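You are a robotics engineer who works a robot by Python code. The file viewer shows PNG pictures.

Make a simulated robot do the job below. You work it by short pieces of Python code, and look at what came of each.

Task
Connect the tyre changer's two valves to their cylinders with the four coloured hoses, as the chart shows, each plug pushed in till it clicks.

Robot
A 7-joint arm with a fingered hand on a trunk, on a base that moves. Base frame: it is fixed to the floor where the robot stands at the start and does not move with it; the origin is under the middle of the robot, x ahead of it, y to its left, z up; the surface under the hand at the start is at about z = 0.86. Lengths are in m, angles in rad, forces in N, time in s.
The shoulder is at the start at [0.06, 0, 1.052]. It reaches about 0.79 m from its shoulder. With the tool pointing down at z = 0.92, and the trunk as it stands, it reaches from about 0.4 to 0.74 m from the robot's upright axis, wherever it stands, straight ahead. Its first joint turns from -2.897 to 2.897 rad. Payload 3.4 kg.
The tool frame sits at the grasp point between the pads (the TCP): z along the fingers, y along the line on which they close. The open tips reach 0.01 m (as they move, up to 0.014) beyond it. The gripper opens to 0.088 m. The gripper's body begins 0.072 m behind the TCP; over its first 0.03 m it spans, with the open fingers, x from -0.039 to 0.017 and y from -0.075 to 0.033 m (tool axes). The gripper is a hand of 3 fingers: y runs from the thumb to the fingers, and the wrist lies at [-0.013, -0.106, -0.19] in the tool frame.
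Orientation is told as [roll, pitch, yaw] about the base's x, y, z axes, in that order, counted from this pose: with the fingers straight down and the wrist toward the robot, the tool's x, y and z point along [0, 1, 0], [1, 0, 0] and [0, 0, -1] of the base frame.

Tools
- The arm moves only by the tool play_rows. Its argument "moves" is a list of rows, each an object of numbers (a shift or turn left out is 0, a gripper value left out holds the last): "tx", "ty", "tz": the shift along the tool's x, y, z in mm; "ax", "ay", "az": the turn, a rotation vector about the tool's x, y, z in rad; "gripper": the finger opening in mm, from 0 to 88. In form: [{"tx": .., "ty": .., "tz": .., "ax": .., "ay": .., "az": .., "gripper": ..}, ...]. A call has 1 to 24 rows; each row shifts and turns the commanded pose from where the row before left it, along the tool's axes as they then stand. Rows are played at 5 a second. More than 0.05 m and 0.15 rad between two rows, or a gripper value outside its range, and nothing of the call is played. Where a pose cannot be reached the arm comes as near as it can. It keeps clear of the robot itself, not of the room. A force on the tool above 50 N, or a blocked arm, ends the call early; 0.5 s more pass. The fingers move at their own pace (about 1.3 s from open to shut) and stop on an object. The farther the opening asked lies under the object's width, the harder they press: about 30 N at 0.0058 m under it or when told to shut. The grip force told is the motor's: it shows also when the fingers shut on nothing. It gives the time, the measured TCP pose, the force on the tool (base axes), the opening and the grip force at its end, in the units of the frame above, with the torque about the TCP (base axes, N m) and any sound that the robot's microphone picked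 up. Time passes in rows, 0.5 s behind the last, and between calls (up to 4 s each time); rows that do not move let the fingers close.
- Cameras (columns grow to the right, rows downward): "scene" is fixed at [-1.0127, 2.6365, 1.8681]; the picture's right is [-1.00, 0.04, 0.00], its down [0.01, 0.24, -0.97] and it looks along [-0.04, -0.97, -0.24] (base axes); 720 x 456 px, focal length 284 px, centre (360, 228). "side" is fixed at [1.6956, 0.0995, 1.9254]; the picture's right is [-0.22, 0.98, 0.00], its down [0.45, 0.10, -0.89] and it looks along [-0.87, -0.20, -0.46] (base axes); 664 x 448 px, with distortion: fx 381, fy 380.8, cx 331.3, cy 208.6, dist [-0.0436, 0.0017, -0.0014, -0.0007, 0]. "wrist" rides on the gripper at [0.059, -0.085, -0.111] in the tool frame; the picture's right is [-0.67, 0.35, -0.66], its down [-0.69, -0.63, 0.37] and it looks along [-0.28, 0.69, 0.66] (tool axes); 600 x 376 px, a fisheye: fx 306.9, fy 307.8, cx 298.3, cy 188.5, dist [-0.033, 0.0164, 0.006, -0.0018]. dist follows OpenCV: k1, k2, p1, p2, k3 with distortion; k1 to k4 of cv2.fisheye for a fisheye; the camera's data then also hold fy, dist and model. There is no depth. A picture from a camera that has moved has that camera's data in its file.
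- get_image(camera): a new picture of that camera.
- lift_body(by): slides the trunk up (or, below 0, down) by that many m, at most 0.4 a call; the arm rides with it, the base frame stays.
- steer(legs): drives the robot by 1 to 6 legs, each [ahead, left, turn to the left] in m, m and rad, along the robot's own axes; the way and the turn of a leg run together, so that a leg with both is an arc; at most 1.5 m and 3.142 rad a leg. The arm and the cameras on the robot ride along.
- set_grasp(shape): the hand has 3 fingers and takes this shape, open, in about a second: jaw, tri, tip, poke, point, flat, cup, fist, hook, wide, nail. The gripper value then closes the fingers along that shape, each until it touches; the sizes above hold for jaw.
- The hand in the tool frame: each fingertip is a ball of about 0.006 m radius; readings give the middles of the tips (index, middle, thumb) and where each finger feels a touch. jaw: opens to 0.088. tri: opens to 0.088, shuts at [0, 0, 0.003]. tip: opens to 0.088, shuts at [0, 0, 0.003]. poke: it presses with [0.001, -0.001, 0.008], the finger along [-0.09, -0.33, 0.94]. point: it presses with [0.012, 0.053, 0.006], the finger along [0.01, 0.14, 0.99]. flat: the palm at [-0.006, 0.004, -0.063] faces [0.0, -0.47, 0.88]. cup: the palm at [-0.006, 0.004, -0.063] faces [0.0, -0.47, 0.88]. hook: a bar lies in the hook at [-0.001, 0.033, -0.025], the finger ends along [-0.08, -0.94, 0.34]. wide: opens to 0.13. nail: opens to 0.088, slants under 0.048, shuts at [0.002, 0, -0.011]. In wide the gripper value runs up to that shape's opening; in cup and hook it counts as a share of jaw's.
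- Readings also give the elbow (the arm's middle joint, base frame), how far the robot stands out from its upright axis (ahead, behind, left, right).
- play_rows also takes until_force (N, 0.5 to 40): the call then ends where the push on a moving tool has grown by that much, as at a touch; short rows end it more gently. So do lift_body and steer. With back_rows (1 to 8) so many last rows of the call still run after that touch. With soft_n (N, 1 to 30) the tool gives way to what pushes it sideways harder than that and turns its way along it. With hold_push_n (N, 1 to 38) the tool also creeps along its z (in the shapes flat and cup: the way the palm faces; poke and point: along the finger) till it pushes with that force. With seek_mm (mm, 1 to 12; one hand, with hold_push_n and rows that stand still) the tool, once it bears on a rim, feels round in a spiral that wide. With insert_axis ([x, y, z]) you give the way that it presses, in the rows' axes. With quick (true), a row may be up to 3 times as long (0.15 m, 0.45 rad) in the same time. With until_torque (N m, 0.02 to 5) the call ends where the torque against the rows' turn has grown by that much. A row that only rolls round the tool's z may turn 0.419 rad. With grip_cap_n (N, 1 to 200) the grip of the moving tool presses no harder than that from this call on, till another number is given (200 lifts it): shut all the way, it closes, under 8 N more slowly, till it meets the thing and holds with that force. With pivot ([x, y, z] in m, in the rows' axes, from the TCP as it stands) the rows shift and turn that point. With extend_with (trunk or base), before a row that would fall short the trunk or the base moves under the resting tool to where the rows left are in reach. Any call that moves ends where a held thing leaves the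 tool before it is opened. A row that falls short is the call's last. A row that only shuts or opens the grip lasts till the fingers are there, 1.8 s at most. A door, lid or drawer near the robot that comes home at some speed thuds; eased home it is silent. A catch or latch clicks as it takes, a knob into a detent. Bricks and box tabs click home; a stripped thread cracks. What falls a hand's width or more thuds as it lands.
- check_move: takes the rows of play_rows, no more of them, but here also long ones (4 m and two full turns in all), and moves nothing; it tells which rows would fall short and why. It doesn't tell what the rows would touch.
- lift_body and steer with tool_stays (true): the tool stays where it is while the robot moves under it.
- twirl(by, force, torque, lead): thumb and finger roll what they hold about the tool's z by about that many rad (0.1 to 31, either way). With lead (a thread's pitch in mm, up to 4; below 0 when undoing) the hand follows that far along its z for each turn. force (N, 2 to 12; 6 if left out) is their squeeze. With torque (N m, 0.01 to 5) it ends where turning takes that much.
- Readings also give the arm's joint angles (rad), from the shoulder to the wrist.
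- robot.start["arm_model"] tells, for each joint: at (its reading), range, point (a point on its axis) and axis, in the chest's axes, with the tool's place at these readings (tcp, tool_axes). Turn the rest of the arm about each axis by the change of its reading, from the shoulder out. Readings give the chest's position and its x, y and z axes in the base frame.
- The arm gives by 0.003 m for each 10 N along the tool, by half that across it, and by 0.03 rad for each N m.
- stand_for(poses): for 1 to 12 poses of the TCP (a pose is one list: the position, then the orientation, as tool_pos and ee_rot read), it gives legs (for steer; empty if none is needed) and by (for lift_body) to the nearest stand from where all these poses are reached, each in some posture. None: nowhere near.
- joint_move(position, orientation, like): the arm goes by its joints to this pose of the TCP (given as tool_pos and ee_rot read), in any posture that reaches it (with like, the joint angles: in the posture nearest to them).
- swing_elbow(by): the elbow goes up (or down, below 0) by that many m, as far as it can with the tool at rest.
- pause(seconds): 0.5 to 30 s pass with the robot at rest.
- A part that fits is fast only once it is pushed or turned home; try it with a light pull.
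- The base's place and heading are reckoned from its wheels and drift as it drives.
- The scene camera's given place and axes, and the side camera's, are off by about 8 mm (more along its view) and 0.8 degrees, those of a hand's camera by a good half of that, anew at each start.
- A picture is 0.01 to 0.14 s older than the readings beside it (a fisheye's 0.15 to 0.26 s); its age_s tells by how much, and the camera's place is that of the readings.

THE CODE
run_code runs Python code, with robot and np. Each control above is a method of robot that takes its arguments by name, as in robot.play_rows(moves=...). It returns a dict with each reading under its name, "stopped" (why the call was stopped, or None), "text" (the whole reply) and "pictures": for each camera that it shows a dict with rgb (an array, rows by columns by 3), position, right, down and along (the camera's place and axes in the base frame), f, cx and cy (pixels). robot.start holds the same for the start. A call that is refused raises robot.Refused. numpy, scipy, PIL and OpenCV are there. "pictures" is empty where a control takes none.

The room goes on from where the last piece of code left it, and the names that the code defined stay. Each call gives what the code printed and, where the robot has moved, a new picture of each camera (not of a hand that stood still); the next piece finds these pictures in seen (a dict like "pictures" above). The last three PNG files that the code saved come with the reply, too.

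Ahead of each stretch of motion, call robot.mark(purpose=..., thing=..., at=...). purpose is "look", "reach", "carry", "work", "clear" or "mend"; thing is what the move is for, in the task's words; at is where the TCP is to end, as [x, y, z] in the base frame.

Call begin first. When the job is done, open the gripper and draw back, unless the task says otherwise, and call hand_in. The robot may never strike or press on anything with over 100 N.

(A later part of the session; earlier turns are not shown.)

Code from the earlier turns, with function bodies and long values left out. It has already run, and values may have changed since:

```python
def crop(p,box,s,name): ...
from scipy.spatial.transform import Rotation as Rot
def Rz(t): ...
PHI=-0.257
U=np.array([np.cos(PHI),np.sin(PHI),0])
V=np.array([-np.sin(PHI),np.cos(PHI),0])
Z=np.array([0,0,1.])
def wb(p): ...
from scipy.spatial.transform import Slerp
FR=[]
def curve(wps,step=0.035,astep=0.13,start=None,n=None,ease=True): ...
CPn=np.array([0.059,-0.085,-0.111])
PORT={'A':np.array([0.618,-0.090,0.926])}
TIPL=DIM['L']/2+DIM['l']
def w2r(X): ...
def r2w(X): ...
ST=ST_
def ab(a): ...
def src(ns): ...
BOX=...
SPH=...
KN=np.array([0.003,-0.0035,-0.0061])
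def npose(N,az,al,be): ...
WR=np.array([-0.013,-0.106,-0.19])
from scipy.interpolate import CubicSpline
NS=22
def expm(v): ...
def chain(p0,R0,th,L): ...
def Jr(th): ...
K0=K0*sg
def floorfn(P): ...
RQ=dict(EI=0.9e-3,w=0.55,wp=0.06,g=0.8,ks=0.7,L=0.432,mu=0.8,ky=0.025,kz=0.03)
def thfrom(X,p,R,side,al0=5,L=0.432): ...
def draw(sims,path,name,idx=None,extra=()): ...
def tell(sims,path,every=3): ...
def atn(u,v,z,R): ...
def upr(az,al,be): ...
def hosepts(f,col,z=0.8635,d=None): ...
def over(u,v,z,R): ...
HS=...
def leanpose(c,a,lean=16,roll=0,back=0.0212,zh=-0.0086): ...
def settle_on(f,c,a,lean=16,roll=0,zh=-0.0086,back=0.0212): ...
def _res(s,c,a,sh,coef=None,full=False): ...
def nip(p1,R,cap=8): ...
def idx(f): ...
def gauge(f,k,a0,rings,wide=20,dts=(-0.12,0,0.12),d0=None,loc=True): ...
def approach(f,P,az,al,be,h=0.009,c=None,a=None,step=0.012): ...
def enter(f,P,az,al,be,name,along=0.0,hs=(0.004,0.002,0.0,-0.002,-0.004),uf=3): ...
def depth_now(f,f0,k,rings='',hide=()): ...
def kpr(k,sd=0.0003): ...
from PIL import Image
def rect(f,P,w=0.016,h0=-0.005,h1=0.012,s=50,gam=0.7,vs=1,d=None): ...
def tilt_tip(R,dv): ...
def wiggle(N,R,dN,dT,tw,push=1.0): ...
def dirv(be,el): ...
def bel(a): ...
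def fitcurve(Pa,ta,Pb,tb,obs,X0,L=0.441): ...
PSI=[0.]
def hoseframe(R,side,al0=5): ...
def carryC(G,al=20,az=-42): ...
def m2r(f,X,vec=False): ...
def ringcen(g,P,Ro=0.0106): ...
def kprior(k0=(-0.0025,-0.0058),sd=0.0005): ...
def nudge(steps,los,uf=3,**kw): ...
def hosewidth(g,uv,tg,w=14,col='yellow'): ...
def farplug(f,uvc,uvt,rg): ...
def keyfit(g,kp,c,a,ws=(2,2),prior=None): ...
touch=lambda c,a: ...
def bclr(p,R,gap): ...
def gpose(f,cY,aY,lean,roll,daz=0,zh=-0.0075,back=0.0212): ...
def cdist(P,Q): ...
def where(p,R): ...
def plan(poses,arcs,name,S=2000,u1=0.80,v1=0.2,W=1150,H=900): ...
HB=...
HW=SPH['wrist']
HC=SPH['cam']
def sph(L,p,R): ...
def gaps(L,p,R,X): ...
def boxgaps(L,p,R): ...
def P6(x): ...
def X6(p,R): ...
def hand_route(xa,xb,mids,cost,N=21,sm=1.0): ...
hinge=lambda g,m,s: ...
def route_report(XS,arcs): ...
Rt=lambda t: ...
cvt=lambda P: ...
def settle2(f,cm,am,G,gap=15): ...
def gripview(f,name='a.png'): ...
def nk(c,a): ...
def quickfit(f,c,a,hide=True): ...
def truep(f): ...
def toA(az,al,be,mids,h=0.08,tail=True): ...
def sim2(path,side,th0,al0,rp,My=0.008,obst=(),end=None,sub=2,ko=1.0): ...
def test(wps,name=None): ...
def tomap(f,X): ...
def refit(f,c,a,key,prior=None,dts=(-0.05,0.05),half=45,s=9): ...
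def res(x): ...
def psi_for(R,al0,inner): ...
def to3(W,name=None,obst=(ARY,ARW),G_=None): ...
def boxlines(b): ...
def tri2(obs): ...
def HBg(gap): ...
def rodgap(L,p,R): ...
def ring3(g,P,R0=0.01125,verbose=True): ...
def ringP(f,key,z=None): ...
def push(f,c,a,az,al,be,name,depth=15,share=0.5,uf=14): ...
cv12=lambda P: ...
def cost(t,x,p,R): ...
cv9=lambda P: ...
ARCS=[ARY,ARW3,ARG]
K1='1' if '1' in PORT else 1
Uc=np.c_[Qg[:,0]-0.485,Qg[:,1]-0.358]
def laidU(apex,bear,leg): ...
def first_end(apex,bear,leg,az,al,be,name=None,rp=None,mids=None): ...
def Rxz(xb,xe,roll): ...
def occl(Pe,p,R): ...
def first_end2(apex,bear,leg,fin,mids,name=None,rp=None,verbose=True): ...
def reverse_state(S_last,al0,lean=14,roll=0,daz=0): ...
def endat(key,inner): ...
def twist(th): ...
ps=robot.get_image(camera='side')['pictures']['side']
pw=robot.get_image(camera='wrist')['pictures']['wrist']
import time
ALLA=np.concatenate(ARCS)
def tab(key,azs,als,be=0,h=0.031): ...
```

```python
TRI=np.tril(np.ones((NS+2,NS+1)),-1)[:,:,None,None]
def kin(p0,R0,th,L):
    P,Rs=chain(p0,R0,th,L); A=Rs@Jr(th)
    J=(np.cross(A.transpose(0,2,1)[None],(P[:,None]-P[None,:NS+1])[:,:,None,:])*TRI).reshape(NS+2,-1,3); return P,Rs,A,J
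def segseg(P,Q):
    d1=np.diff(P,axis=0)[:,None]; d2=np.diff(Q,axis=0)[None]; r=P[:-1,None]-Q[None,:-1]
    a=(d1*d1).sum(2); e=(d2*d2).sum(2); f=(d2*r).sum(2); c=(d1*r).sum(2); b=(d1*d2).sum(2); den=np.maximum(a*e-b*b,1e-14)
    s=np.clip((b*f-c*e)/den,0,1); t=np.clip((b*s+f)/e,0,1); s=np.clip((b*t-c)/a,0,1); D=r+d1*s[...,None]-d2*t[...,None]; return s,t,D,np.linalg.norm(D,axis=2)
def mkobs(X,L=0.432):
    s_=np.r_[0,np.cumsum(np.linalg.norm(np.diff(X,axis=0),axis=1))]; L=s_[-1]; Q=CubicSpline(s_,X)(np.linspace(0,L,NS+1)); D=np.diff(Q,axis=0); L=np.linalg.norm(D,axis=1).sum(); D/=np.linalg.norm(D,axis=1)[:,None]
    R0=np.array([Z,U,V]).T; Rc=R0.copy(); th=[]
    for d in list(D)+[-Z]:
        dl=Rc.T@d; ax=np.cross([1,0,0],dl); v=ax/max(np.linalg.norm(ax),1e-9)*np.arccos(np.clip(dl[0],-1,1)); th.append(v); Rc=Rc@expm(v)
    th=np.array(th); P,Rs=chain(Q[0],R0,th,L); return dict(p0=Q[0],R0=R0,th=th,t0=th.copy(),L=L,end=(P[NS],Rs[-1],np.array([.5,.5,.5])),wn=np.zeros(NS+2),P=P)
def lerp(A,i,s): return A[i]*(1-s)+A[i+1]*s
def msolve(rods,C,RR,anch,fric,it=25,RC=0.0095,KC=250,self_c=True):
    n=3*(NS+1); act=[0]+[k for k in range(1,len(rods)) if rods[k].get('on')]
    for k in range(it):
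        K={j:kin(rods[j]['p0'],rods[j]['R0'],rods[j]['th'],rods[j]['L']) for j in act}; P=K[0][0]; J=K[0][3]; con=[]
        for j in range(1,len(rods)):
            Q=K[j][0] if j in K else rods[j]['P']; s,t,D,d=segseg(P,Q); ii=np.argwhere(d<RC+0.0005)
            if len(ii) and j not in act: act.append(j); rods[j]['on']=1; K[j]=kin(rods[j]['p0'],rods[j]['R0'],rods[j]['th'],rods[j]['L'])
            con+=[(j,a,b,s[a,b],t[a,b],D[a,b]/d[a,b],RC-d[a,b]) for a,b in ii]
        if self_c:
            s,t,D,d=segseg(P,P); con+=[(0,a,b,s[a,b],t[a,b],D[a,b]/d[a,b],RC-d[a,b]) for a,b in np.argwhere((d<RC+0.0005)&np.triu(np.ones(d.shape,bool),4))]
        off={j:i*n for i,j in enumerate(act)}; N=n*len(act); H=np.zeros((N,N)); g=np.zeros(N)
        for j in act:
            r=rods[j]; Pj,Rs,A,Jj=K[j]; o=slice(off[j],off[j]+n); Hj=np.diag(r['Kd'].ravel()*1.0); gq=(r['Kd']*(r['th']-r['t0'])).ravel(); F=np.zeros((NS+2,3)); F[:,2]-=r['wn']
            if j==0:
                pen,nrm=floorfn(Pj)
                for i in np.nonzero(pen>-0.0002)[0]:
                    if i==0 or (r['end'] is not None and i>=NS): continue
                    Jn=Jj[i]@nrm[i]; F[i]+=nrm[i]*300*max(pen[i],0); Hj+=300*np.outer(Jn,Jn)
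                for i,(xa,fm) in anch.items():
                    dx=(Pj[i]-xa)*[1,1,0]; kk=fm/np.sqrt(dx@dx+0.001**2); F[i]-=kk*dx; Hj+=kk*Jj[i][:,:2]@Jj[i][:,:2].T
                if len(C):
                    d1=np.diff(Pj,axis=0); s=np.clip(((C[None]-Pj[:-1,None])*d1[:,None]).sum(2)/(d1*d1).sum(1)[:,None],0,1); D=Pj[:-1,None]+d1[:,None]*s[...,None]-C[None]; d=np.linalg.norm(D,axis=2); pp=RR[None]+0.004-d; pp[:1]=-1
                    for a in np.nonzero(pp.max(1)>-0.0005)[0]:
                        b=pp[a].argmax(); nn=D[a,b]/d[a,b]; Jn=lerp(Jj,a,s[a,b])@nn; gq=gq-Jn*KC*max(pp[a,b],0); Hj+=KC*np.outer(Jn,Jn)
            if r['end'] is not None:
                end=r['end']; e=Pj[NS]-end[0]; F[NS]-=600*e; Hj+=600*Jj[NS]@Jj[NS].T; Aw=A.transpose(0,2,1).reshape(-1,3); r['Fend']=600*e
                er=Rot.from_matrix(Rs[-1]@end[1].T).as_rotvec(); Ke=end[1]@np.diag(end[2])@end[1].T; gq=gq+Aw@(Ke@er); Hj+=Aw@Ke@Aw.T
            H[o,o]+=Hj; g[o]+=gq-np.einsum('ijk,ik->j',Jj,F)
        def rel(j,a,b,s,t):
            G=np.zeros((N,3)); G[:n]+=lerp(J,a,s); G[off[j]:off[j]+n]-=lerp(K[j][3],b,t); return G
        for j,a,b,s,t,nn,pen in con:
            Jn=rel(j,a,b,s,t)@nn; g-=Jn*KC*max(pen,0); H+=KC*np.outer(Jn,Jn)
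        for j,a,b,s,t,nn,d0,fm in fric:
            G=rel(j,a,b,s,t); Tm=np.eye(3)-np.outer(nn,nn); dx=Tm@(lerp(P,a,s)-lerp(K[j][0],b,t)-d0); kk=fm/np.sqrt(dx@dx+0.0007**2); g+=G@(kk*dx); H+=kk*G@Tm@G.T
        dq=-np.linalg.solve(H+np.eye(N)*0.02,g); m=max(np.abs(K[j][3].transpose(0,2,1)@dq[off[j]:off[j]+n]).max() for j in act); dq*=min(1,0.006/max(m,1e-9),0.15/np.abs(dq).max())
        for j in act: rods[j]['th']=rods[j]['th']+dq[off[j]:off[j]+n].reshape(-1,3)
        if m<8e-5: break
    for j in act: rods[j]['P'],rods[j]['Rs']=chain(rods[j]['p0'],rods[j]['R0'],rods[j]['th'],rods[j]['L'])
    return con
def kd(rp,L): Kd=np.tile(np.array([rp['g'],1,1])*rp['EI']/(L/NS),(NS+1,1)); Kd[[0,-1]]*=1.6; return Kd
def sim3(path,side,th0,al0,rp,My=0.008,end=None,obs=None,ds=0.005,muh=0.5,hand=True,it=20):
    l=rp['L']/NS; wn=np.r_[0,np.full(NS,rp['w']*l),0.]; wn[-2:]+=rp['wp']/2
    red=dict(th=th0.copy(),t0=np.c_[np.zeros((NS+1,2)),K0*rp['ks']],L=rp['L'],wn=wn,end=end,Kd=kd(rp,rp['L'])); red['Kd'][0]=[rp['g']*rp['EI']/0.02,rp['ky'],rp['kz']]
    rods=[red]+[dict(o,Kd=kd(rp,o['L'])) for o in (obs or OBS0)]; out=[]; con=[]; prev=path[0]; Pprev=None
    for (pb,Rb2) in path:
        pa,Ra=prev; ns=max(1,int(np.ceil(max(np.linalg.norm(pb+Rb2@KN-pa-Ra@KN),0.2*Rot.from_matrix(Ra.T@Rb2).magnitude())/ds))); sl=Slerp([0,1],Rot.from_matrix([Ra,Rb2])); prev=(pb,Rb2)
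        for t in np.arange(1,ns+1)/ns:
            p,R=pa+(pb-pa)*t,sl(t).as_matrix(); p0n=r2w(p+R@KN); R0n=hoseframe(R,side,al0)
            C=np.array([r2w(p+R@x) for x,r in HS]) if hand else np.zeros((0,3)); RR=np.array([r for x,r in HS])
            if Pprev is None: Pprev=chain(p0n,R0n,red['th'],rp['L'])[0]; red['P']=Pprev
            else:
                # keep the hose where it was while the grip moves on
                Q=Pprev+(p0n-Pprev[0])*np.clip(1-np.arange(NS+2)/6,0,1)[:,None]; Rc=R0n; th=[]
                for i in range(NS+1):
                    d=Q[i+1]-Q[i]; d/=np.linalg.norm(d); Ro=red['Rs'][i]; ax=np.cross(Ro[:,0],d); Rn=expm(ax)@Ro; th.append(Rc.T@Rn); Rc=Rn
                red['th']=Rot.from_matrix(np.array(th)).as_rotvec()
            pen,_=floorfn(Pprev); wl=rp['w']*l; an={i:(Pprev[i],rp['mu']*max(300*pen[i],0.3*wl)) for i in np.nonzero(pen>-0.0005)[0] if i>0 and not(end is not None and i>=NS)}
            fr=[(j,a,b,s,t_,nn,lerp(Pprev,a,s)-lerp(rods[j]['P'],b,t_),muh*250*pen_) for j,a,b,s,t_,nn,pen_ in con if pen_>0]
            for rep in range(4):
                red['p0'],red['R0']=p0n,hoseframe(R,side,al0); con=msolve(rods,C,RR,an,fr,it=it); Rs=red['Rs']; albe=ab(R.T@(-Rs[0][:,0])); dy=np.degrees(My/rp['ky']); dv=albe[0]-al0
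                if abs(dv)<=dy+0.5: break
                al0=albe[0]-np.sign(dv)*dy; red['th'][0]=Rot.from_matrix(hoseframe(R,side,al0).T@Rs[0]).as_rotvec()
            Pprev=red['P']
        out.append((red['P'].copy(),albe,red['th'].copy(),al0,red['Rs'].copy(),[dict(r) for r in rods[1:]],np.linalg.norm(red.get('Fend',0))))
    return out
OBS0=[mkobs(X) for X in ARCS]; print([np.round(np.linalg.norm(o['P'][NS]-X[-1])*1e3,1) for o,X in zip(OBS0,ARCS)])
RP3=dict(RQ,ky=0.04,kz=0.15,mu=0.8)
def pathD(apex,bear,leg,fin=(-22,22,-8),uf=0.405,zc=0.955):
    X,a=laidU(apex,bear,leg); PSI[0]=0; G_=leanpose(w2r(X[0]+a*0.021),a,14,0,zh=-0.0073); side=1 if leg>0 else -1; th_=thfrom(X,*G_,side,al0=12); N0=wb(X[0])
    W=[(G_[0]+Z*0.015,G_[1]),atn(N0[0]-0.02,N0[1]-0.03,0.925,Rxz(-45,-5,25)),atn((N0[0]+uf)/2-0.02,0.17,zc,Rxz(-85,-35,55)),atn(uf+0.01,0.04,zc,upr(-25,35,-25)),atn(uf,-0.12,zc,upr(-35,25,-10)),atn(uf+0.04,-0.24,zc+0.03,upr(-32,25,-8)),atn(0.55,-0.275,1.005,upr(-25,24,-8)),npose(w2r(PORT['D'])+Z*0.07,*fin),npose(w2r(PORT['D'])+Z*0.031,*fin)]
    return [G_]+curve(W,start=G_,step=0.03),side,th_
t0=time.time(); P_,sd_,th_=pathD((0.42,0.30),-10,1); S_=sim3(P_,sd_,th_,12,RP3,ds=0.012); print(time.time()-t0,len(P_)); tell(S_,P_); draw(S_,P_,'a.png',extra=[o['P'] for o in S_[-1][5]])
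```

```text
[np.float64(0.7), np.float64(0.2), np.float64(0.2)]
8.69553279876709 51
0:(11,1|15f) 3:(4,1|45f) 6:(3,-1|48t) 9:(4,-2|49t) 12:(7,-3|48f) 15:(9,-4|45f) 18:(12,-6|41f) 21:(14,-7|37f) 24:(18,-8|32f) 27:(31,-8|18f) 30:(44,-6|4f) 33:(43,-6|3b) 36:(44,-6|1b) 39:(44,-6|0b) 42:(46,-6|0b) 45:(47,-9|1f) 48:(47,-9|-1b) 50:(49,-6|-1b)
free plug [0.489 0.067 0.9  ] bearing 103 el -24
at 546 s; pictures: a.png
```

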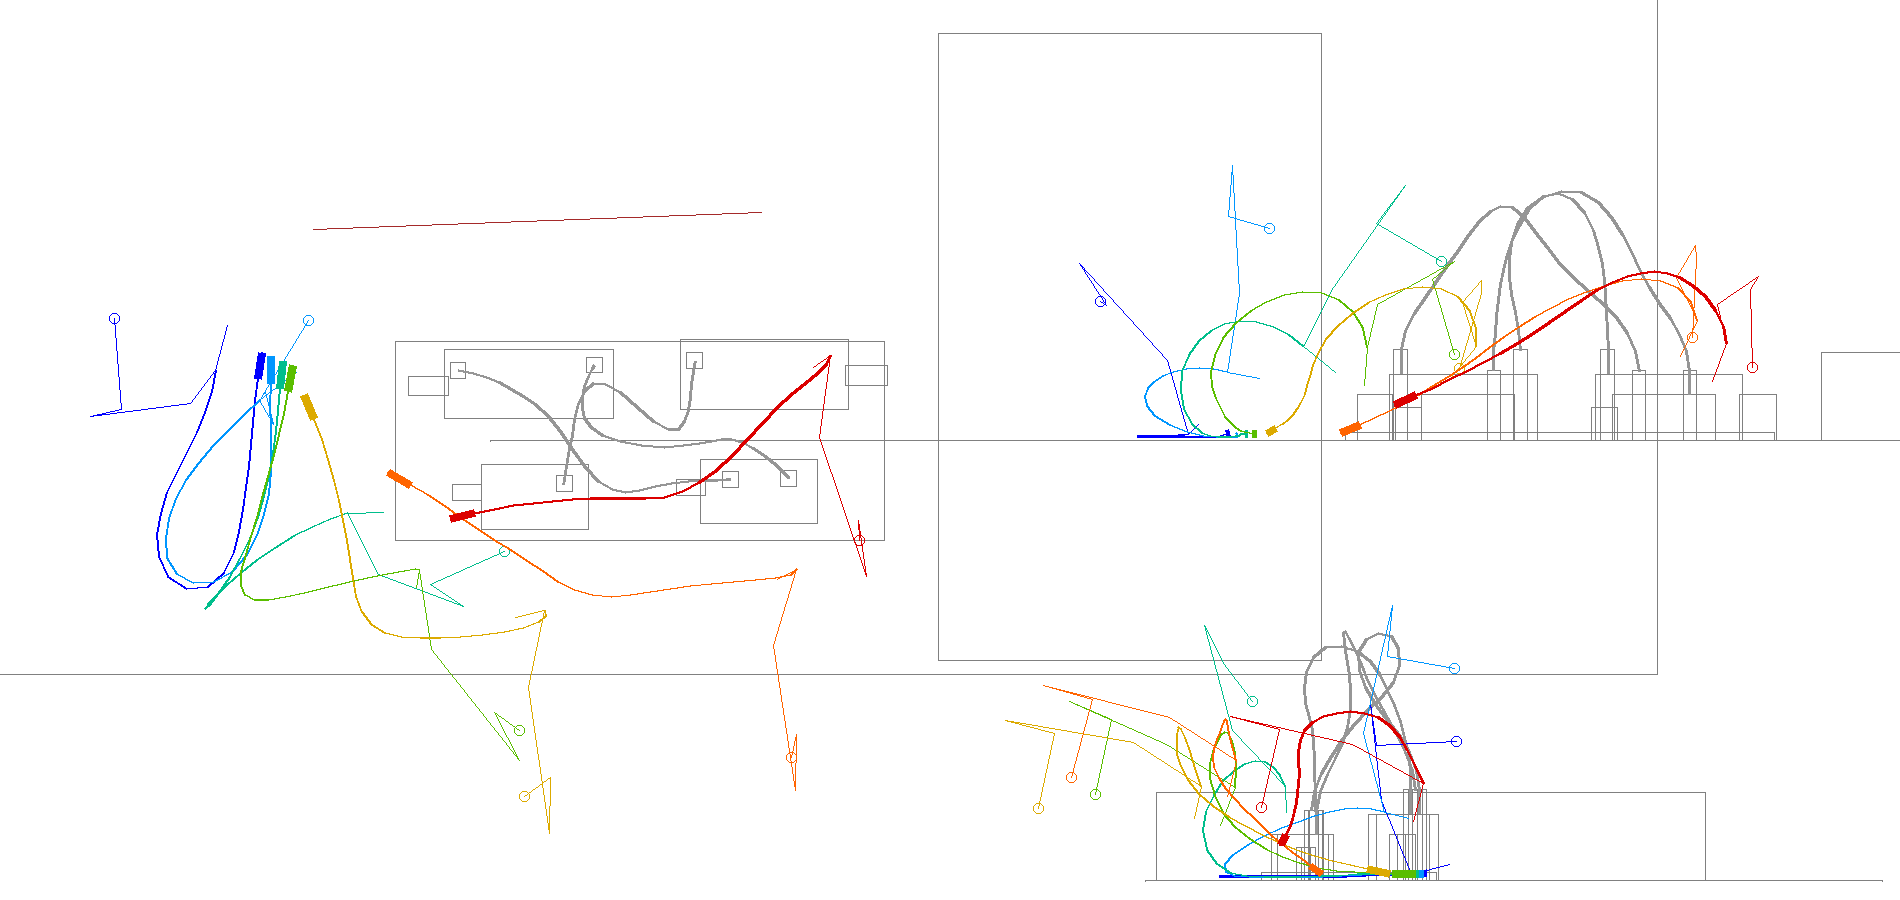

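```python
for i,f in enumerate(FR):
    if 'plug' in f and i>=45:
        c,a=f['plug']
        if np.linalg.norm(c)<0.06:
            R=f['tR']; N=wb(f['tp']+R@KN); al,be=ab(R.T@(-Z)); h=R[:,2]
            print(i,'t%.0f'%f['st'].get('time',0),np.round(N,3),'hd %.0f hand(%.0f,%.0f) plug'%(np.degrees(np.arctan2(h[1],h[0])-PHI),al,be),ab(a),nk(c,a)[1],'open %.1f'%(f['st'].get('gripper_opening',f['st'].get('opening',0))*1000))
print(list(ST.keys()))
print(np.round(K0,2), np.round(Uc,3).tolist())
```

```text
88 t0 [ 0.615 -0.02   1.053] hd -93 hand(14,-49) plug [-18.8  16.1] 0.57 open 0.0
89 t0 [ 0.624 -0.051  1.006] hd -75 hand(5,16) plug [-12.   22.8] 0.94 open 0.0
90 t0 [ 0.624 -0.055  0.979] hd -90 hand(-6,22) plug [-12.1  22.4] 0.61 open 0.0
91 t0 [ 0.626 -0.057  0.971] hd -90 hand(-8,21) plug [-17.4  18.5] 0.38 open 0.0
93 t0 [ 0.625 -0.05   0.969] hd -90 hand(-8,20) plug [-8.4 20.8] -0.55 open 0.0
94 t0 [ 0.626 -0.052  0.959] hd -90 hand(2,20) plug [-0.5 20. ] -0.29 open 0.0
95 t0 [ 0.624 -0.052  0.961] hd -90 hand(2,20) plug [-5.1 15.9] 0.6 open 0.0
98 t0 [0.613 0.147 0.867] hd -88 hand(86,-5) plug [ -2.3 -10.4] 3.64 open 0.0
99 t0 [0.554 0.185 0.934] hd -34 hand(99,-26) plug [ -6.8 -17.3] 3.54 open 0.0
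100 t0 [ 0.506 -0.206  0.994] hd -105 hand(10,3) plug [25.3 -9.3] 4.54 open 0.0
101 t0 [ 0.528 -0.234  0.956] hd -97 hand(26,-9) plug [ 24.1 -10.4] 4.15 open 0.0
102 t0 [ 0.525 -0.231  0.943] hd -97 hand(26,-9) plug [ 24.1 -10.4] 4.15 open 0.0
109 t0 [0.596 0.237 0.866] hd 25 hand(106,-0) plug [17.1  1.1] 4.25 open 0.0
110 t0 [0.595 0.237 0.866] hd 25 hand(106,-0) plug [15.5 -3.2] 2.47 open 0.0
111 t0 [0.577 0.197 0.934] hd -29 hand(106,-20) plug [12.6 -5.3] 2.4 open 0.0
112 t0 [ 0.519 -0.017  0.979] hd -98 hand(14,17) plug [12.8 -4. ] 1.97 open 0.0
113 t0 [ 0.521 -0.031  0.955] hd -97 hand(17,1) plug [13. -3.] 2.01 open 0.0
114 t0 [ 0.518 -0.028  0.947] hd -97 hand(14,-1) plug [12.4 -2.8] 1.7 open 0.0
115 t0 [ 0.519 -0.027  0.948] hd -97 hand(14,-2) plug [12.1 -5. ] 1.95 open 0.0
116 t0 [ 0.52  -0.028  0.951] hd -97 hand(14,-2) plug [13. -3.] 2.01 open 0.0
117 t0 [ 0.521 -0.029  0.947] hd -97 hand(14,-2) plug [ 8.9 -5.4] 1.97 open 0.0
119 t0 [ 0.518 -0.027  0.947] hd -75 hand(14,-2) plug [ 8.2 -6.7] 2.34 open 0.0
121 t0 [ 0.519 -0.026  0.947] hd -85 hand(17,-0) plug [18.1  0. ] 1.73 open 0.0
122 t0 [ 0.518 -0.024  0.948] hd -84 hand(16,-0) plug [16.2 -2.1] 1.71 open 0.0
128 t0 [0.471 0.092 0.886] hd -112 hand(81,-0) plug [21.8  3.5] 4.96 open 0.0
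130 t0 [0.471 0.093 0.889] hd -113 hand(81,0) plug [ 15.8 -17.7] 3.53 open 0.0
131 t0 [0.471 0.093 0.889] hd -113 hand(81,0) plug [ 15.2 -18.4] 3.37 open 0.0
132 t0 [0.471 0.093 0.889] hd -113 hand(81,0) plug [ 19.6 -10.2] 2.45 open 0.0
133 t0 [ 0.575 -0.167  1.086] hd -56 hand(27,-4) plug [ 26.9 -17.7] 2.35 open 0.0
134 t0 [ 0.634 -0.147  1.003] hd -42 hand(27,-6) plug [ 32.6 -16.1] 2.43 open 0.0
135 t0 [ 0.63  -0.141  0.98 ] hd -42 hand(31,-14) plug [ 33.  -16.3] 2.5 open 0.0
154 t0 [0.452 0.002 0.872] hd -10 hand(96,-28) plug [19.8 -7.3] 4.93 open 0.0
155 t0 [0.452 0.002 0.872] hd -10 hand(96,-28) plug [16.4 -9.6] 4.69 open 0.0
157 t0 [0.45  0.005 0.876] hd -10 hand(96,-28) plug [20.5 -8.8] 3.01 open 0.0
159 t0 [ 0.633 -0.143  1.004] hd -42 hand(31,-13) plug [ 42.  -14.3] 2.46 open 0.0
160 t0 [ 0.627 -0.14   0.982] hd -42 hand(41,-14) plug [ 42.9 -12.9] 2.53 open 0.0
172 t0 [0.689 0.344 0.863] hd 8 hand(106,2) plug [15.8  1.6] 5.21 open 0.0
173 t0 [0.689 0.344 0.868] hd 8 hand(106,2) plug [18.  -0.9] 1.69 open 0.0
174 t0 [0.624 0.07  1.006] hd -97 hand(17,4) plug [25.  28.6] 3.01 open 0.0
176 t0 [0.649 0.143 0.864] hd 11 hand(100,-4) plug [12.2 14.3] 6.77 open 0.0
177 t0 [0.649 0.143 0.865] hd 10 hand(100,-4) plug [16.4  0.5] 4.94 open 0.0
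178 t0 [0.647 0.143 0.864] hd 11 hand(100,-4) plug [13.   8.5] 6.68 open 0.0
179 t0 [0.647 0.142 0.868] hd 11 hand(100,-4) plug [12.2  2.3] 3.72 open 0.0
180 t0 [0.621 0.071 1.004] hd -100 hand(15,2) plug [-12.5   1.5] 4.6 open 0.0
181 t0 [0.622 0.057 0.979] hd -84 hand(1,7) plug [-14.    1.7] 4.49 open 0.0
182 t0 [0.619 0.064 0.975] hd -84 hand(-7,3) plug [-15.4   0.3] 4.59 open 0.0
183 t0 [0.622 0.062 0.969] hd -84 hand(-7,4) plug [-16.4  -0.6] 4.59 open 0.0
184 t0 [0.617 0.071 0.966] hd -84 hand(2,1) plug [ 5.1 -0.1] 6.45 open 0.0
192 t0 [0.567 0.11  0.879] hd -10 hand(75,-21) plug [19.7 13.7] 5.57 open 0.0
193 t0 [0.568 0.11  0.879] hd -10 hand(75,-21) plug [9.7 5.4] 3.78 open 0.0
194 t0 [ 0.418 -0.051  0.961] hd -92 hand(18,-4) plug [ 15.9 -12.2] 4.27 open 0.0
195 t0 [ 0.52  -0.173  0.973] hd -88 hand(25,-7) plug [ 34.  -13.7] 3.96 open 0.0
196 t0 [ 0.521 -0.172  0.958] hd -88 hand(34,-12) plug [ 34.1 -14.2] 4.02 open 0.0
197 t0 [ 0.521 -0.172  0.946] hd -88 hand(34,-12) plug [ 32.8 -16. ] 4.31 open 0.0
['stopped', 'text', 'time_s', 'tool_pos', 'ee_rot', 'contact_force', 'moment', 'finger_gap', 'grasp_force', 'shape', 'fingertips', 'joint angles', 'elbow', 'trunk travel left (down, up)', 'robot x, y, heading', 'stands out', 'chest position', 'chest axes', 'pictures', 'arm_model', "joints allow a turn about the tool's z of", 'touch', 'stopped in row 6', 'stopped in row 2', 'stopped in row 4', 'mean force', 'stopped in row 10', 'stopped in row 7', 'out of reach, approached as far as the arm can', 'stopped in leg 1', 'stopped in row 5', 'stopped in row 15', 'stopped in row 8', 'heard', 'stopped in row 9']
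[ 0.   -0.1  -0.07 -0.01  0.03  0.04  0.07  0.1   0.19  0.43  0.59  0.61
  0.59  0.43  0.19  0.1   0.07  0.04  0.03 -0.01 -0.07 -0.1   0.  ] [[0.197, -0.021], [0.162, -0.023], [0.118, -0.026], [0.071, -0.028], [0.026, -0.022], [0.002, -0.003], [0.006, 0.024], [0.035, 0.043], [0.077, 0.044], [0.117, 0.033], [0.159, 0.022], [0.198, 0.019]]
at 546 s; pictures: none, as the robot has not moved
```

```python
def release(S_last,key,rp,muh=0.5):
    """plug latched upright in the port, hand gone"""
    P,_,th,_,Rs,obs,_=S_last; i_=Rs[0][:,1]*[1,1,0]; i_/=np.linalg.norm(i_); R0=np.array([Z,i_,np.cross(Z,i_)]).T
    l=rp['L']/NS; wn=np.r_[0,np.full(NS,rp['w']*l),0.]; wn[-2:]+=rp['wp']/2
    red=dict(th=th.copy(),t0=np.c_[np.zeros((NS+1,2)),K0*rp['ks']],L=rp['L'],wn=wn,end=None,Kd=kd(rp,rp['L']),P=P); red['th'][0]=0; rods=[red]+[dict(o) for o in obs]; con=[]; sl=Slerp([0,1],Rot.from_matrix([Rs[0],R0])); Pp=P
    for t in (0.2,0.4,0.6,0.8,1,1):
        red['p0']=P[0]+(PORT[key]+Z*0.031-P[0])*t; red['R0']=sl(t).as_matrix()
        if 'Rs' in red or 1: red['th'][0]=Rot.from_matrix(red['R0'].T@(red['Rs'][0] if 'Rs' in red else Rs[0])).as_rotvec()
        pen,_=floorfn(Pp); an={i:(Pp[i],rp['mu']*max(300*pen[i],0.3*rp['w']*l)) for i in np.nonzero(pen>-0.0005)[0] if i>0}
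        fr=[(j,a,b,s,t_,nn,lerp(Pp,a,s)-lerp(rods[j]['P'],b,t_),muh*250*pen_) for j,a,b,s,t_,nn,pen_ in con if pen_>0]
        con=msolve(rods,[],[],an,fr,it=40); Pp=red['P']
    return (red['P'].copy(),np.zeros(2),red['th'].copy(),0,red['Rs'].copy(),[dict(r) for r in rods[1:]],0)
def plugof(P): a=wb(P[-1]-P[-2]); return np.round(wb((P[-1]+P[-2])/2),3),round(float(np.degrees(np.arctan2(a[1],a[0])))),round(float(np.degrees(np.arcsin(a[2]/0.024))))
def pathD(apex,bear,leg,W,fin=(-22,32,-8)):
    X,a=laidU(apex,bear,leg); PSI[0]=0; G_=leanpose(w2r(X[0]+a*0.021),a,14,0,zh=-0.0073); side=1 if leg>0 else -1; th_=thfrom(X,*G_,side,al0=12); N0=wb(X[0])
    WW=[(G_[0]+Z*0.015,G_[1])]+W(N0)+[npose(w2r(PORT['D'])+Z*0.07,*fin),npose(w2r(PORT['D'])+Z*0.031,*fin)]
    return [G_]+curve(WW,start=G_,step=0.04,astep=0.17),side,th_
def W1(uf=0.37):
    return lambda N0:[atn(N0[0]-0.03,N0[1]-0.02,0.925,Rxz(-45,-5,25)),atn((N0[0]+uf)/2-0.04,0.22,0.95,Rxz(-85,-35,55)),atn(uf,0.08,0.95,upr(-25,35,-25)),atn(uf,-0.12,0.955,upr(-35,28,-10)),atn(uf+0.06,-0.26,0.99,upr(-32,30,-8)),atn(0.55,-0.28,1.005,upr(-25,32,-8))]
RES={}
for leg in (1,-1):
    t0=time.time(); P_,sd_,th_=pathD((0.42,0.34),-10,leg,W1()); S_=sim3(P_,sd_,th_,12,RP3,My=9,ds=0.012); E_=release(S_[-1],'D',RP3); print(leg,'%.0fs'%(time.time()-t0)); tell(S_,P_); print('released',plugof(E_[0]),twist(E_[2])); RES[leg]=(P_,S_,E_)
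    draw(S_[:-1]+[E_],P_,'a%d.png'%leg,extra=[o['P'] for o in E_[5]])
```

```text
1 13s
0:(11,1|15f) 3:(4,0|46t) 6:(3,-2|49t) 9:(6,-2|48t) 12:(9,-4|46f) 15:(9,-6|42f) 18:(11,-7|38f) 21:(15,-7|35f) 24:(-15,-2|57t) 27:(-15,-7|55f) 30:(2,-10|39f) 33:(22,-12|22f) 36:(39,-11|0f) 39:(38,-10|-1b) 40:(39,-9|0b)
free plug [0.522 0.067 0.899] bearing 84 el -25
released (array([0.521, 0.068, 0.901]), 84, -16) 10
-1 11s
0:(11,-1|9t) 3:(5,-3|48f) 6:(5,-4|46f) 9:(4,-4|46f) 12:(-1,-6|47f) 15:(-2,-7|45f) 18:(-2,-8|42f) 21:(-4,-8|44f) 24:(-15,-6|52f) 27:(-8,-9|45f) 30:(11,-11|28f) 33:(23,-10|19f) 36:(37,-8|0f) 39:(36,-7|0b) 40:(34,-6|0b)
free plug [ 0.387 -0.011  0.872] bearing 114 el -25
released (array([ 0.391, -0.022,  0.868]), 114, -7) -92
at 546 s; pictures: a1.png, a-1.png
```

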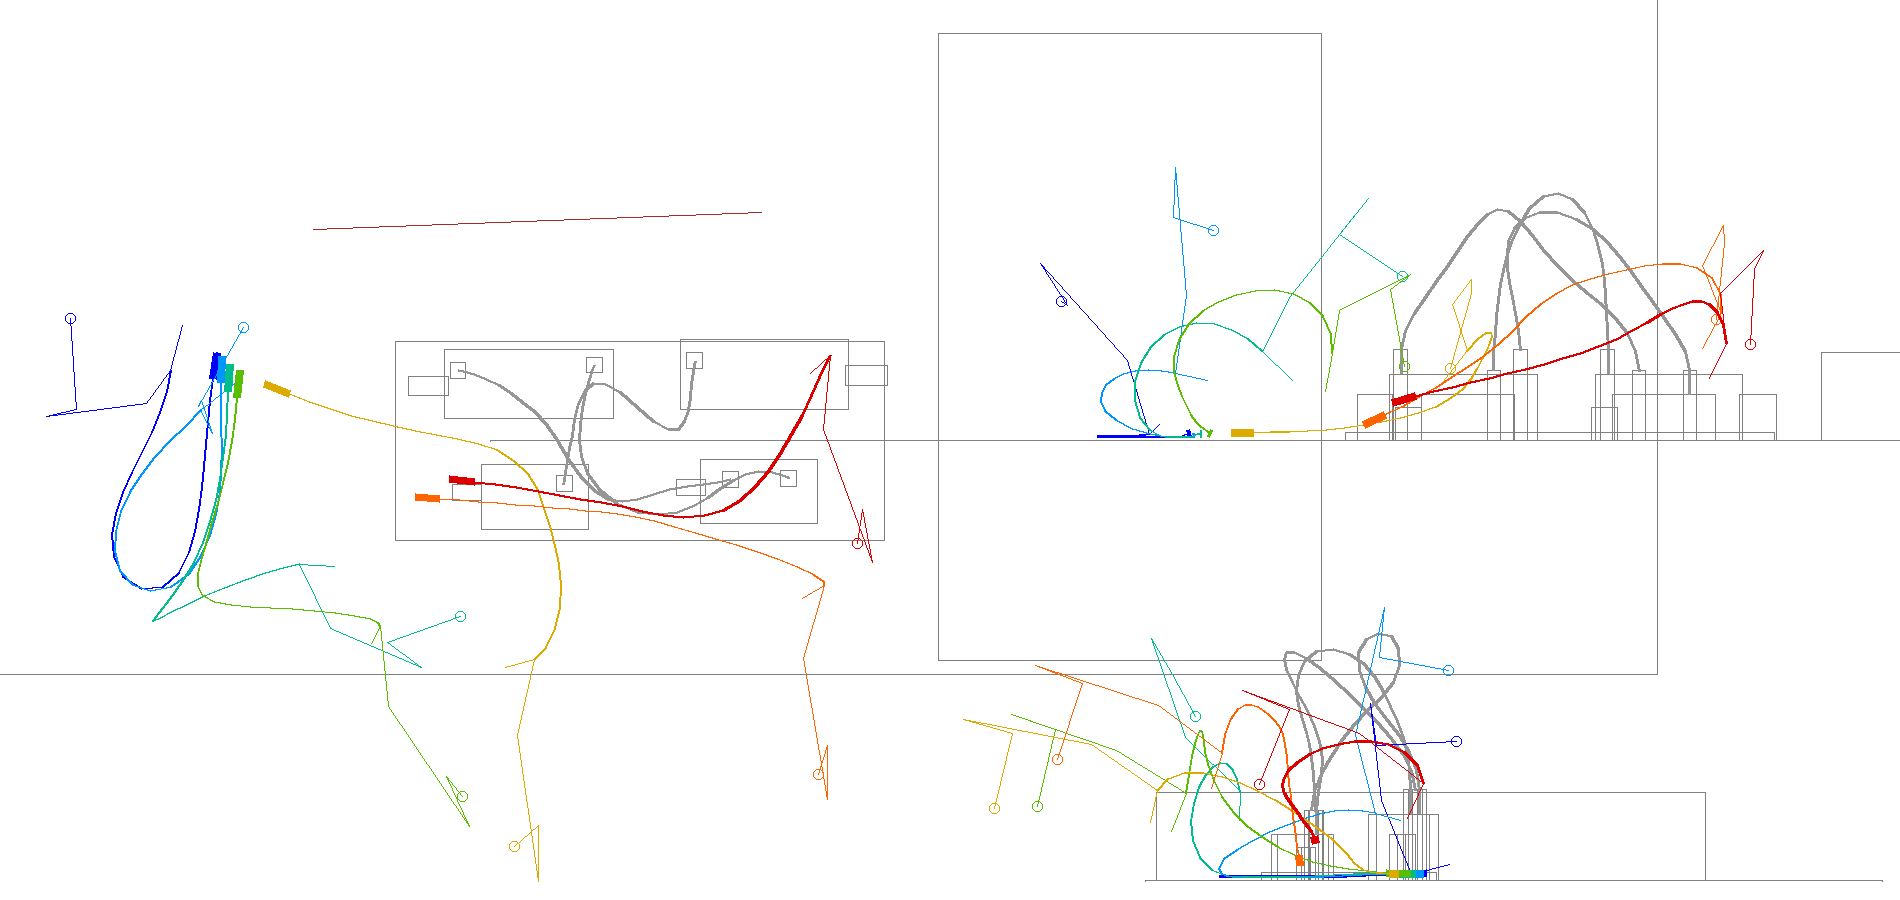

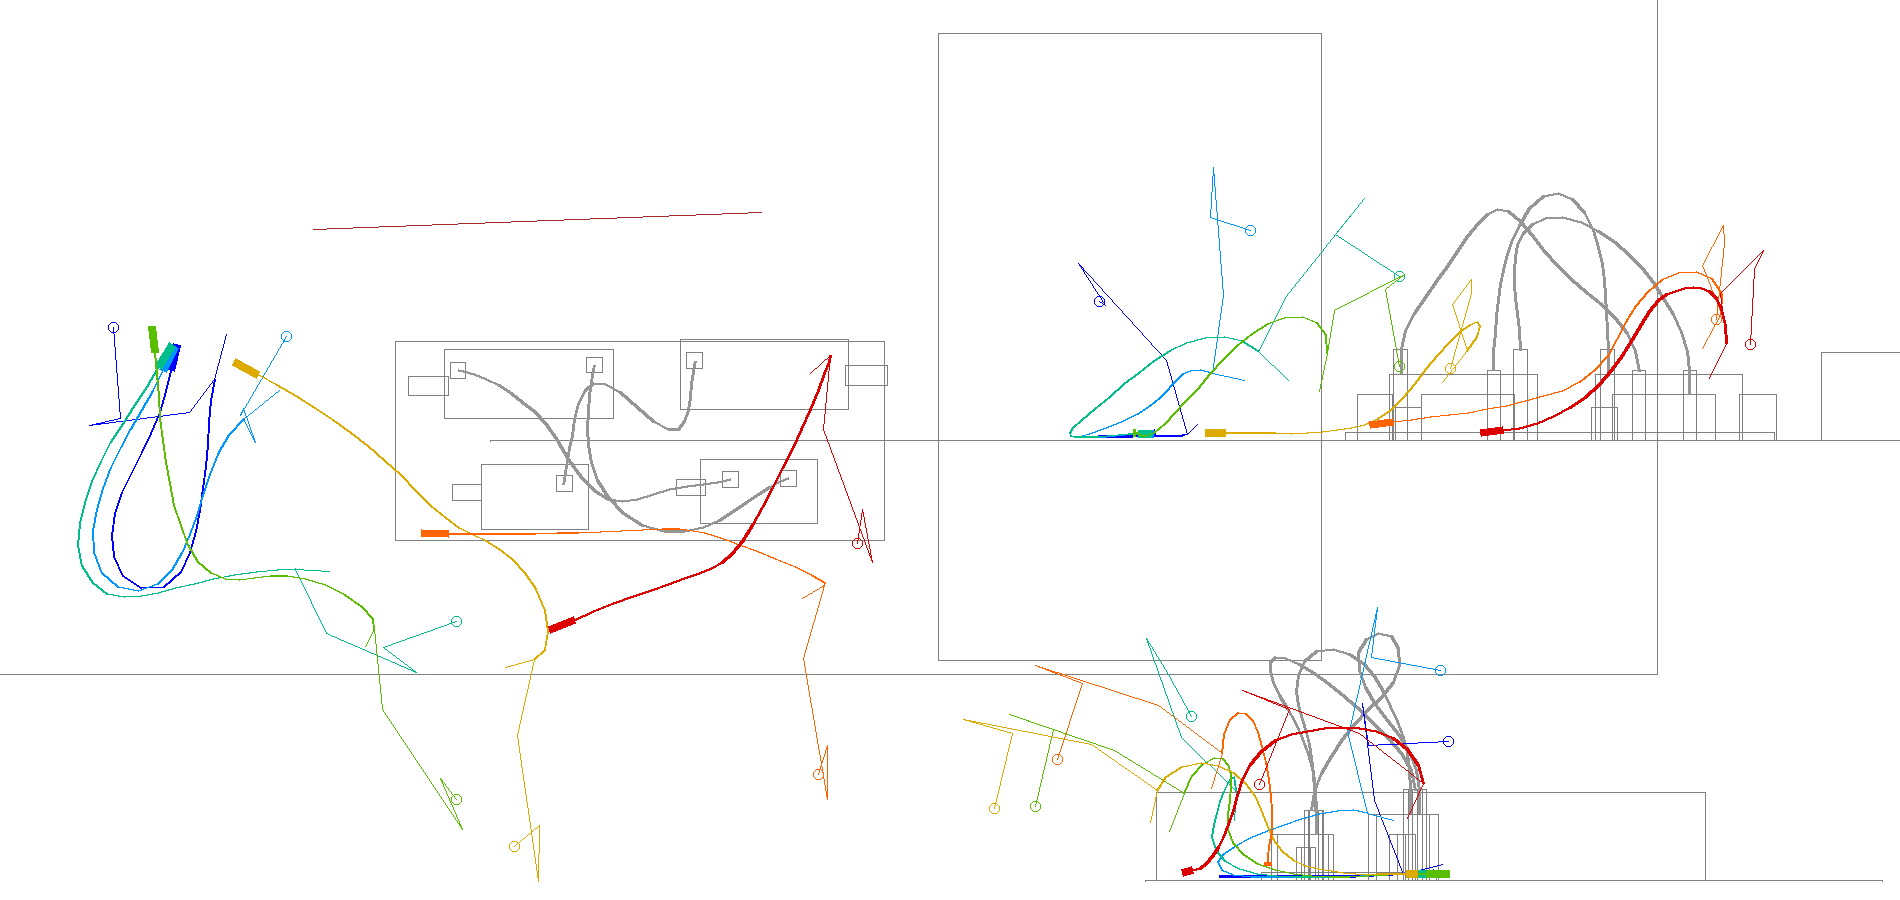

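```python
def second(E_,W,fin,rp=RP3,lean=14,roll=0,name=None,muh=0.5,every=2):
    G_,th_=reverse_state(E_[:5],12,lean,roll); end=endat('D',E_[4][0][:,1]); end=(PORT['D']+Z*0.031,end[1],end[2]); N0=wb(r2w(G_[0]+G_[1]@KN))
    WW=[(G_[0]+Z*0.012,G_[1])]+W(N0,G_[1])+[npose(w2r(PORT[K1])+Z*0.065,*fin),npose(w2r(PORT[K1])+Z*0.031,*fin)]
    P=[G_]+curve(WW,start=G_,step=0.025,astep=0.17); S=sim3(P,1,th_,12,rp,My=9,end=end,obs=E_[5],ds=0.01,muh=muh); tell(S,P,every); print('twist',twist(S[-1][2]),'F',np.round([s[6] for s in S[::3]],2),'psi %.0f'%PSI[0],'occl',occl(S[-1][0],*P[-1]))
    if name: draw(S,P,name,extra=[o['P'] for o in S[-1][5]])
    return P,S
def W2(fin,z=0.935,t=0.4,r=0.6):
    def W(N0,R0):
        N1=wb(PORT[K1]); s_=Slerp([0,1],Rot.from_matrix([R0,upr(*fin)])); return [atn(*(N0+(N1-N0)*t)[:2],z,s_(r).as_matrix())]
    return W
P_,S_,E_=RES[-1]
for fin in ((0,15,10),(-25,10,10)):
    t0=time.time(); P2,S2=second(E_,W2(fin),fin,name='b%d.png'%fin[0]); print('%.0fs'%(time.time()-t0))
```

```text
0:(14,-1|39t) 2:(12,1|39t) 4:(10,4|38t) 6:(7,7|37t) 8:(5,11|35t) 10:(2,17|32t) 12:(2,22|26t) 14:(3,22|25t) 15:(3,21|26t)
free plug [ 0.632 -0.261  0.946] bearing -28 el -88
twist -201 F [0.25 0.23 0.22 0.21 0.2  0.22] psi -50 occl 77
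4s
0:(14,-1|39t) 2:(12,1|39t) 4:(10,3|39t) 6:(6,7|39t) 8:(2,12|38t) 10:(-2,18|35t) 12:(-4,24|31t) 14:(-3,22|32t)
free plug [ 0.632 -0.261  0.946] bearing -27 el -88
twist -183 F [0.25 0.23 0.21 0.2  0.2 ] psi -50 occl 78
3s
at 546 s; pictures: b0.png, b-25.png
```

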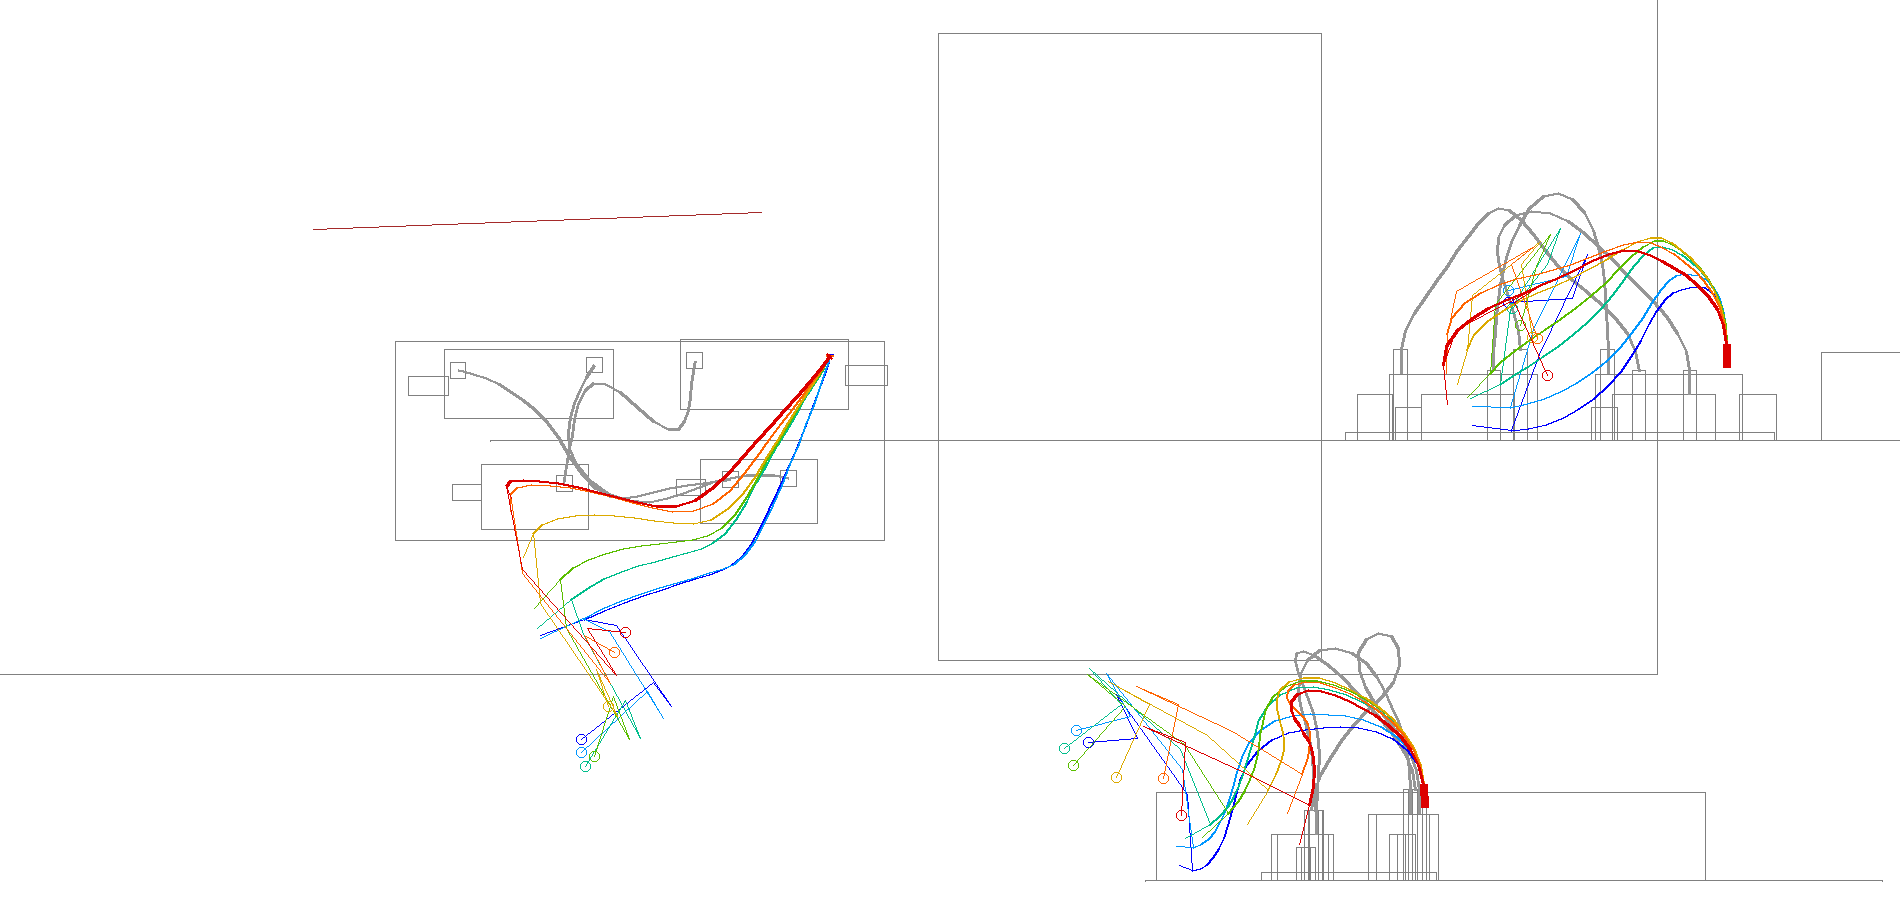

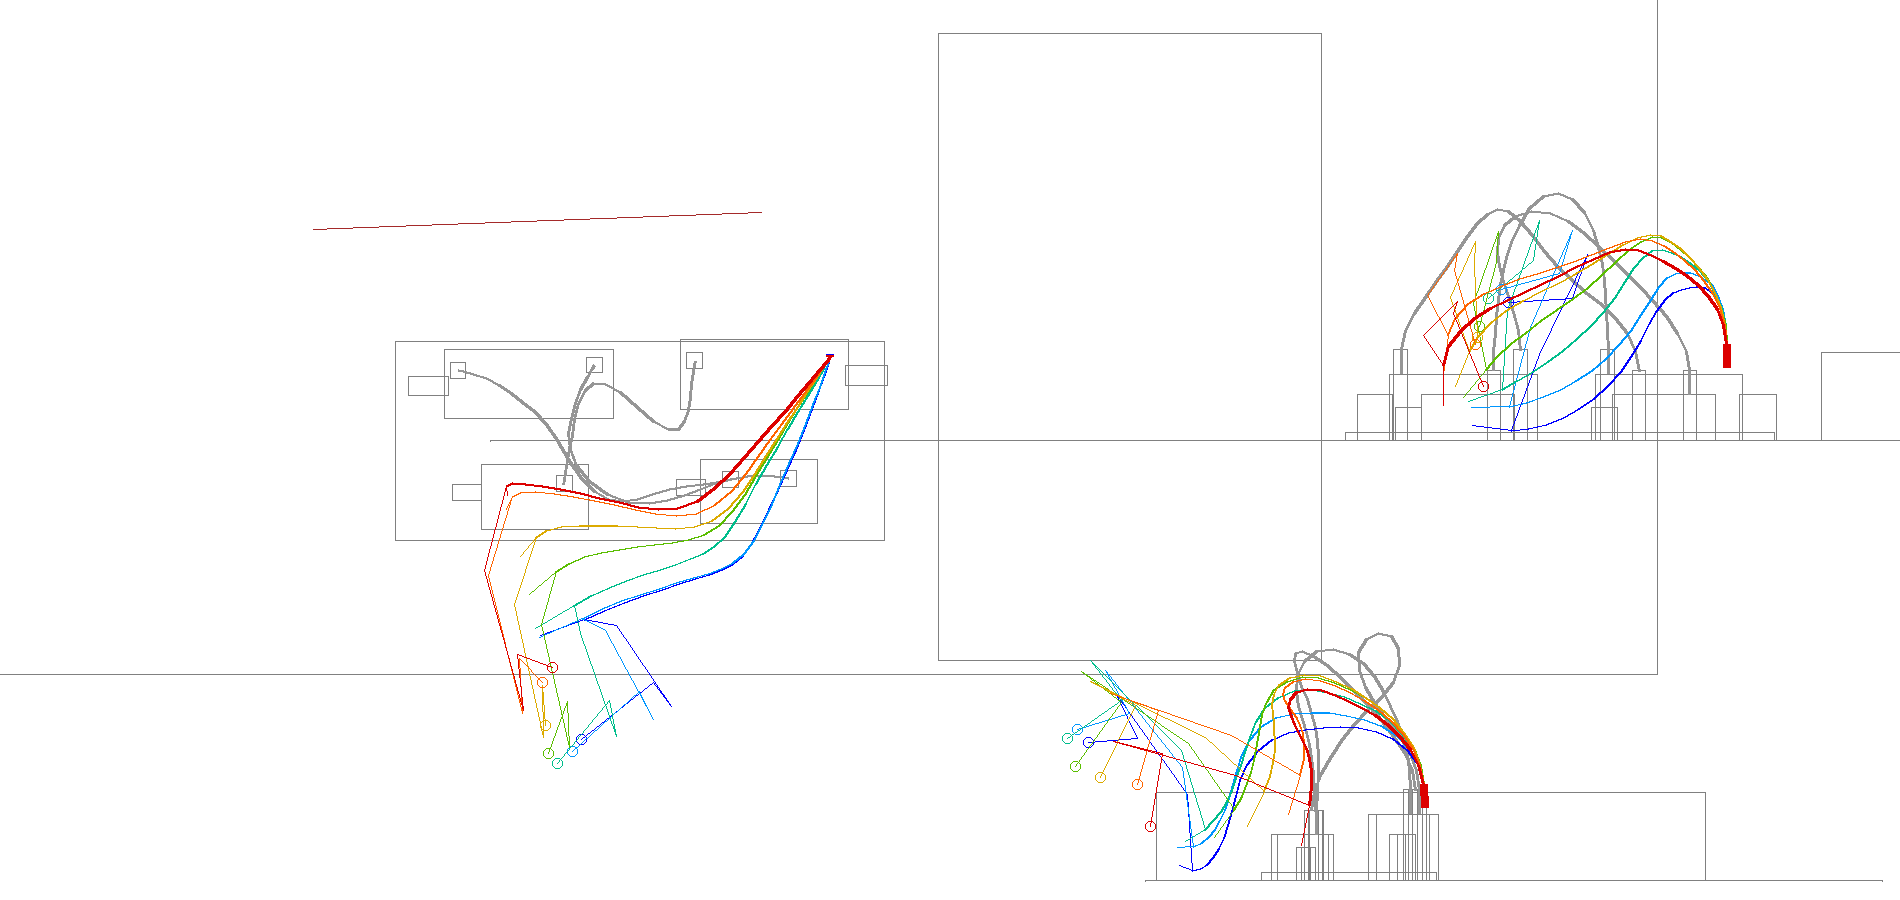

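```python
def W3(bear,uf=0.39):
    def W(N0):
        b1=bear-35
        return [atn(N0[0]-0.02,N0[1]-0.025,0.915,Rxz(b1,-8,18)),atn((N0[0]+uf)/2-0.02,N0[1]-0.09,0.945,Rxz(-80,-40,50)),atn(uf,0.07,0.95,upr(-60,25,-15)),atn(uf,-0.12,0.955,upr(-55,25,-10)),atn(uf+0.05,-0.25,0.99,upr(-38,30,-8)),atn(0.55,-0.28,1.005,upr(-25,34,-8))]
    return W
for apex,bear in (((0.41,0.34),-10),((0.40,0.25),25)):
  for ks,mu in ((0.15,0.8),(0.55,1.2),(0.9,0.8)):
    rp=dict(RP3,ks=ks,mu=mu); P_,sd_,th_=pathD(apex,bear,-1,W3(bear),fin=(-22,35,-8)); S_=sim3(P_,sd_,th_,12,rp,My=9,ds=0.015,it=15); E_=release(S_[-1],'D',rp); A_=np.array([s[1] for s in S_])
    print(apex,bear,ks,mu,'al %.0f..%.0f be %.0f..%.0f'%(A_[:,0].min(),A_[:,0].max(),A_[:,1].min(),A_[:,1].max()),'end',A_[-1],'held',plugof(S_[-1][0]),'released',plugof(E_[0]),twist(E_[2])); RES[(bear,ks)]=(P_,S_,E_)
for k in ((25,0.15),(25,0.9),(-10,0.9)):
    P_,S_,E_=RES[k]; draw(S_[:-1]+[E_],P_,'c%d_%d.png'%(k[0],k[1]*100),extra=[o['P'] for o in E_[5]])
```

```text
(0.41, 0.34) -10 0.15 0.8 al 2..41 be -11..-2 end [32.  -3.3] held (array([ 0.391, -0.037,  0.872]), 132, -27) released (array([ 0.386, -0.04 ,  0.867]), 104, 0) -33
(0.41, 0.34) -10 0.55 1.2 al -2..40 be -11..-1 end [35.8 -6.8] held (array([ 0.379, -0.012,  0.872]), 120, -25) released (array([ 0.383, -0.022,  0.868]), 116, -7) -89
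(0.41, 0.34) -10 0.9 0.8 al -5..44 be -12..-0 end [37.7 -7.1] held (array([0.462, 0.036, 0.871]), 102, -21) released (array([ 0.46 , -0.02 ,  0.869]), 93, -9) 135
(0.4, 0.25) 25 0.15 0.8 al 6..42 be -12..-2 end [33.  -4.2] held (array([0.455, 0.01 , 0.872]), 102, -26) released (array([0.451, 0.009, 0.867]), 88, 0) -33
(0.4, 0.25) 25 0.55 1.2 al 5..41 be -10..-1 end [35.6 -6.6] held (array([ 0.387, -0.006,  0.872]), 116, -27) released (array([ 0.392, -0.02 ,  0.868]), 114, -7) -92
(0.4, 0.25) 25 0.9 0.8 al 2..40 be -12..-0 end [36.3 -5.8] held (array([ 0.402, -0.016,  0.872]), 118, -24) released (array([ 0.318, -0.118,  0.839]), 146, -31) 39
at 546 s; pictures: c25_15.png, c25_90.png, c-10_90.png
```

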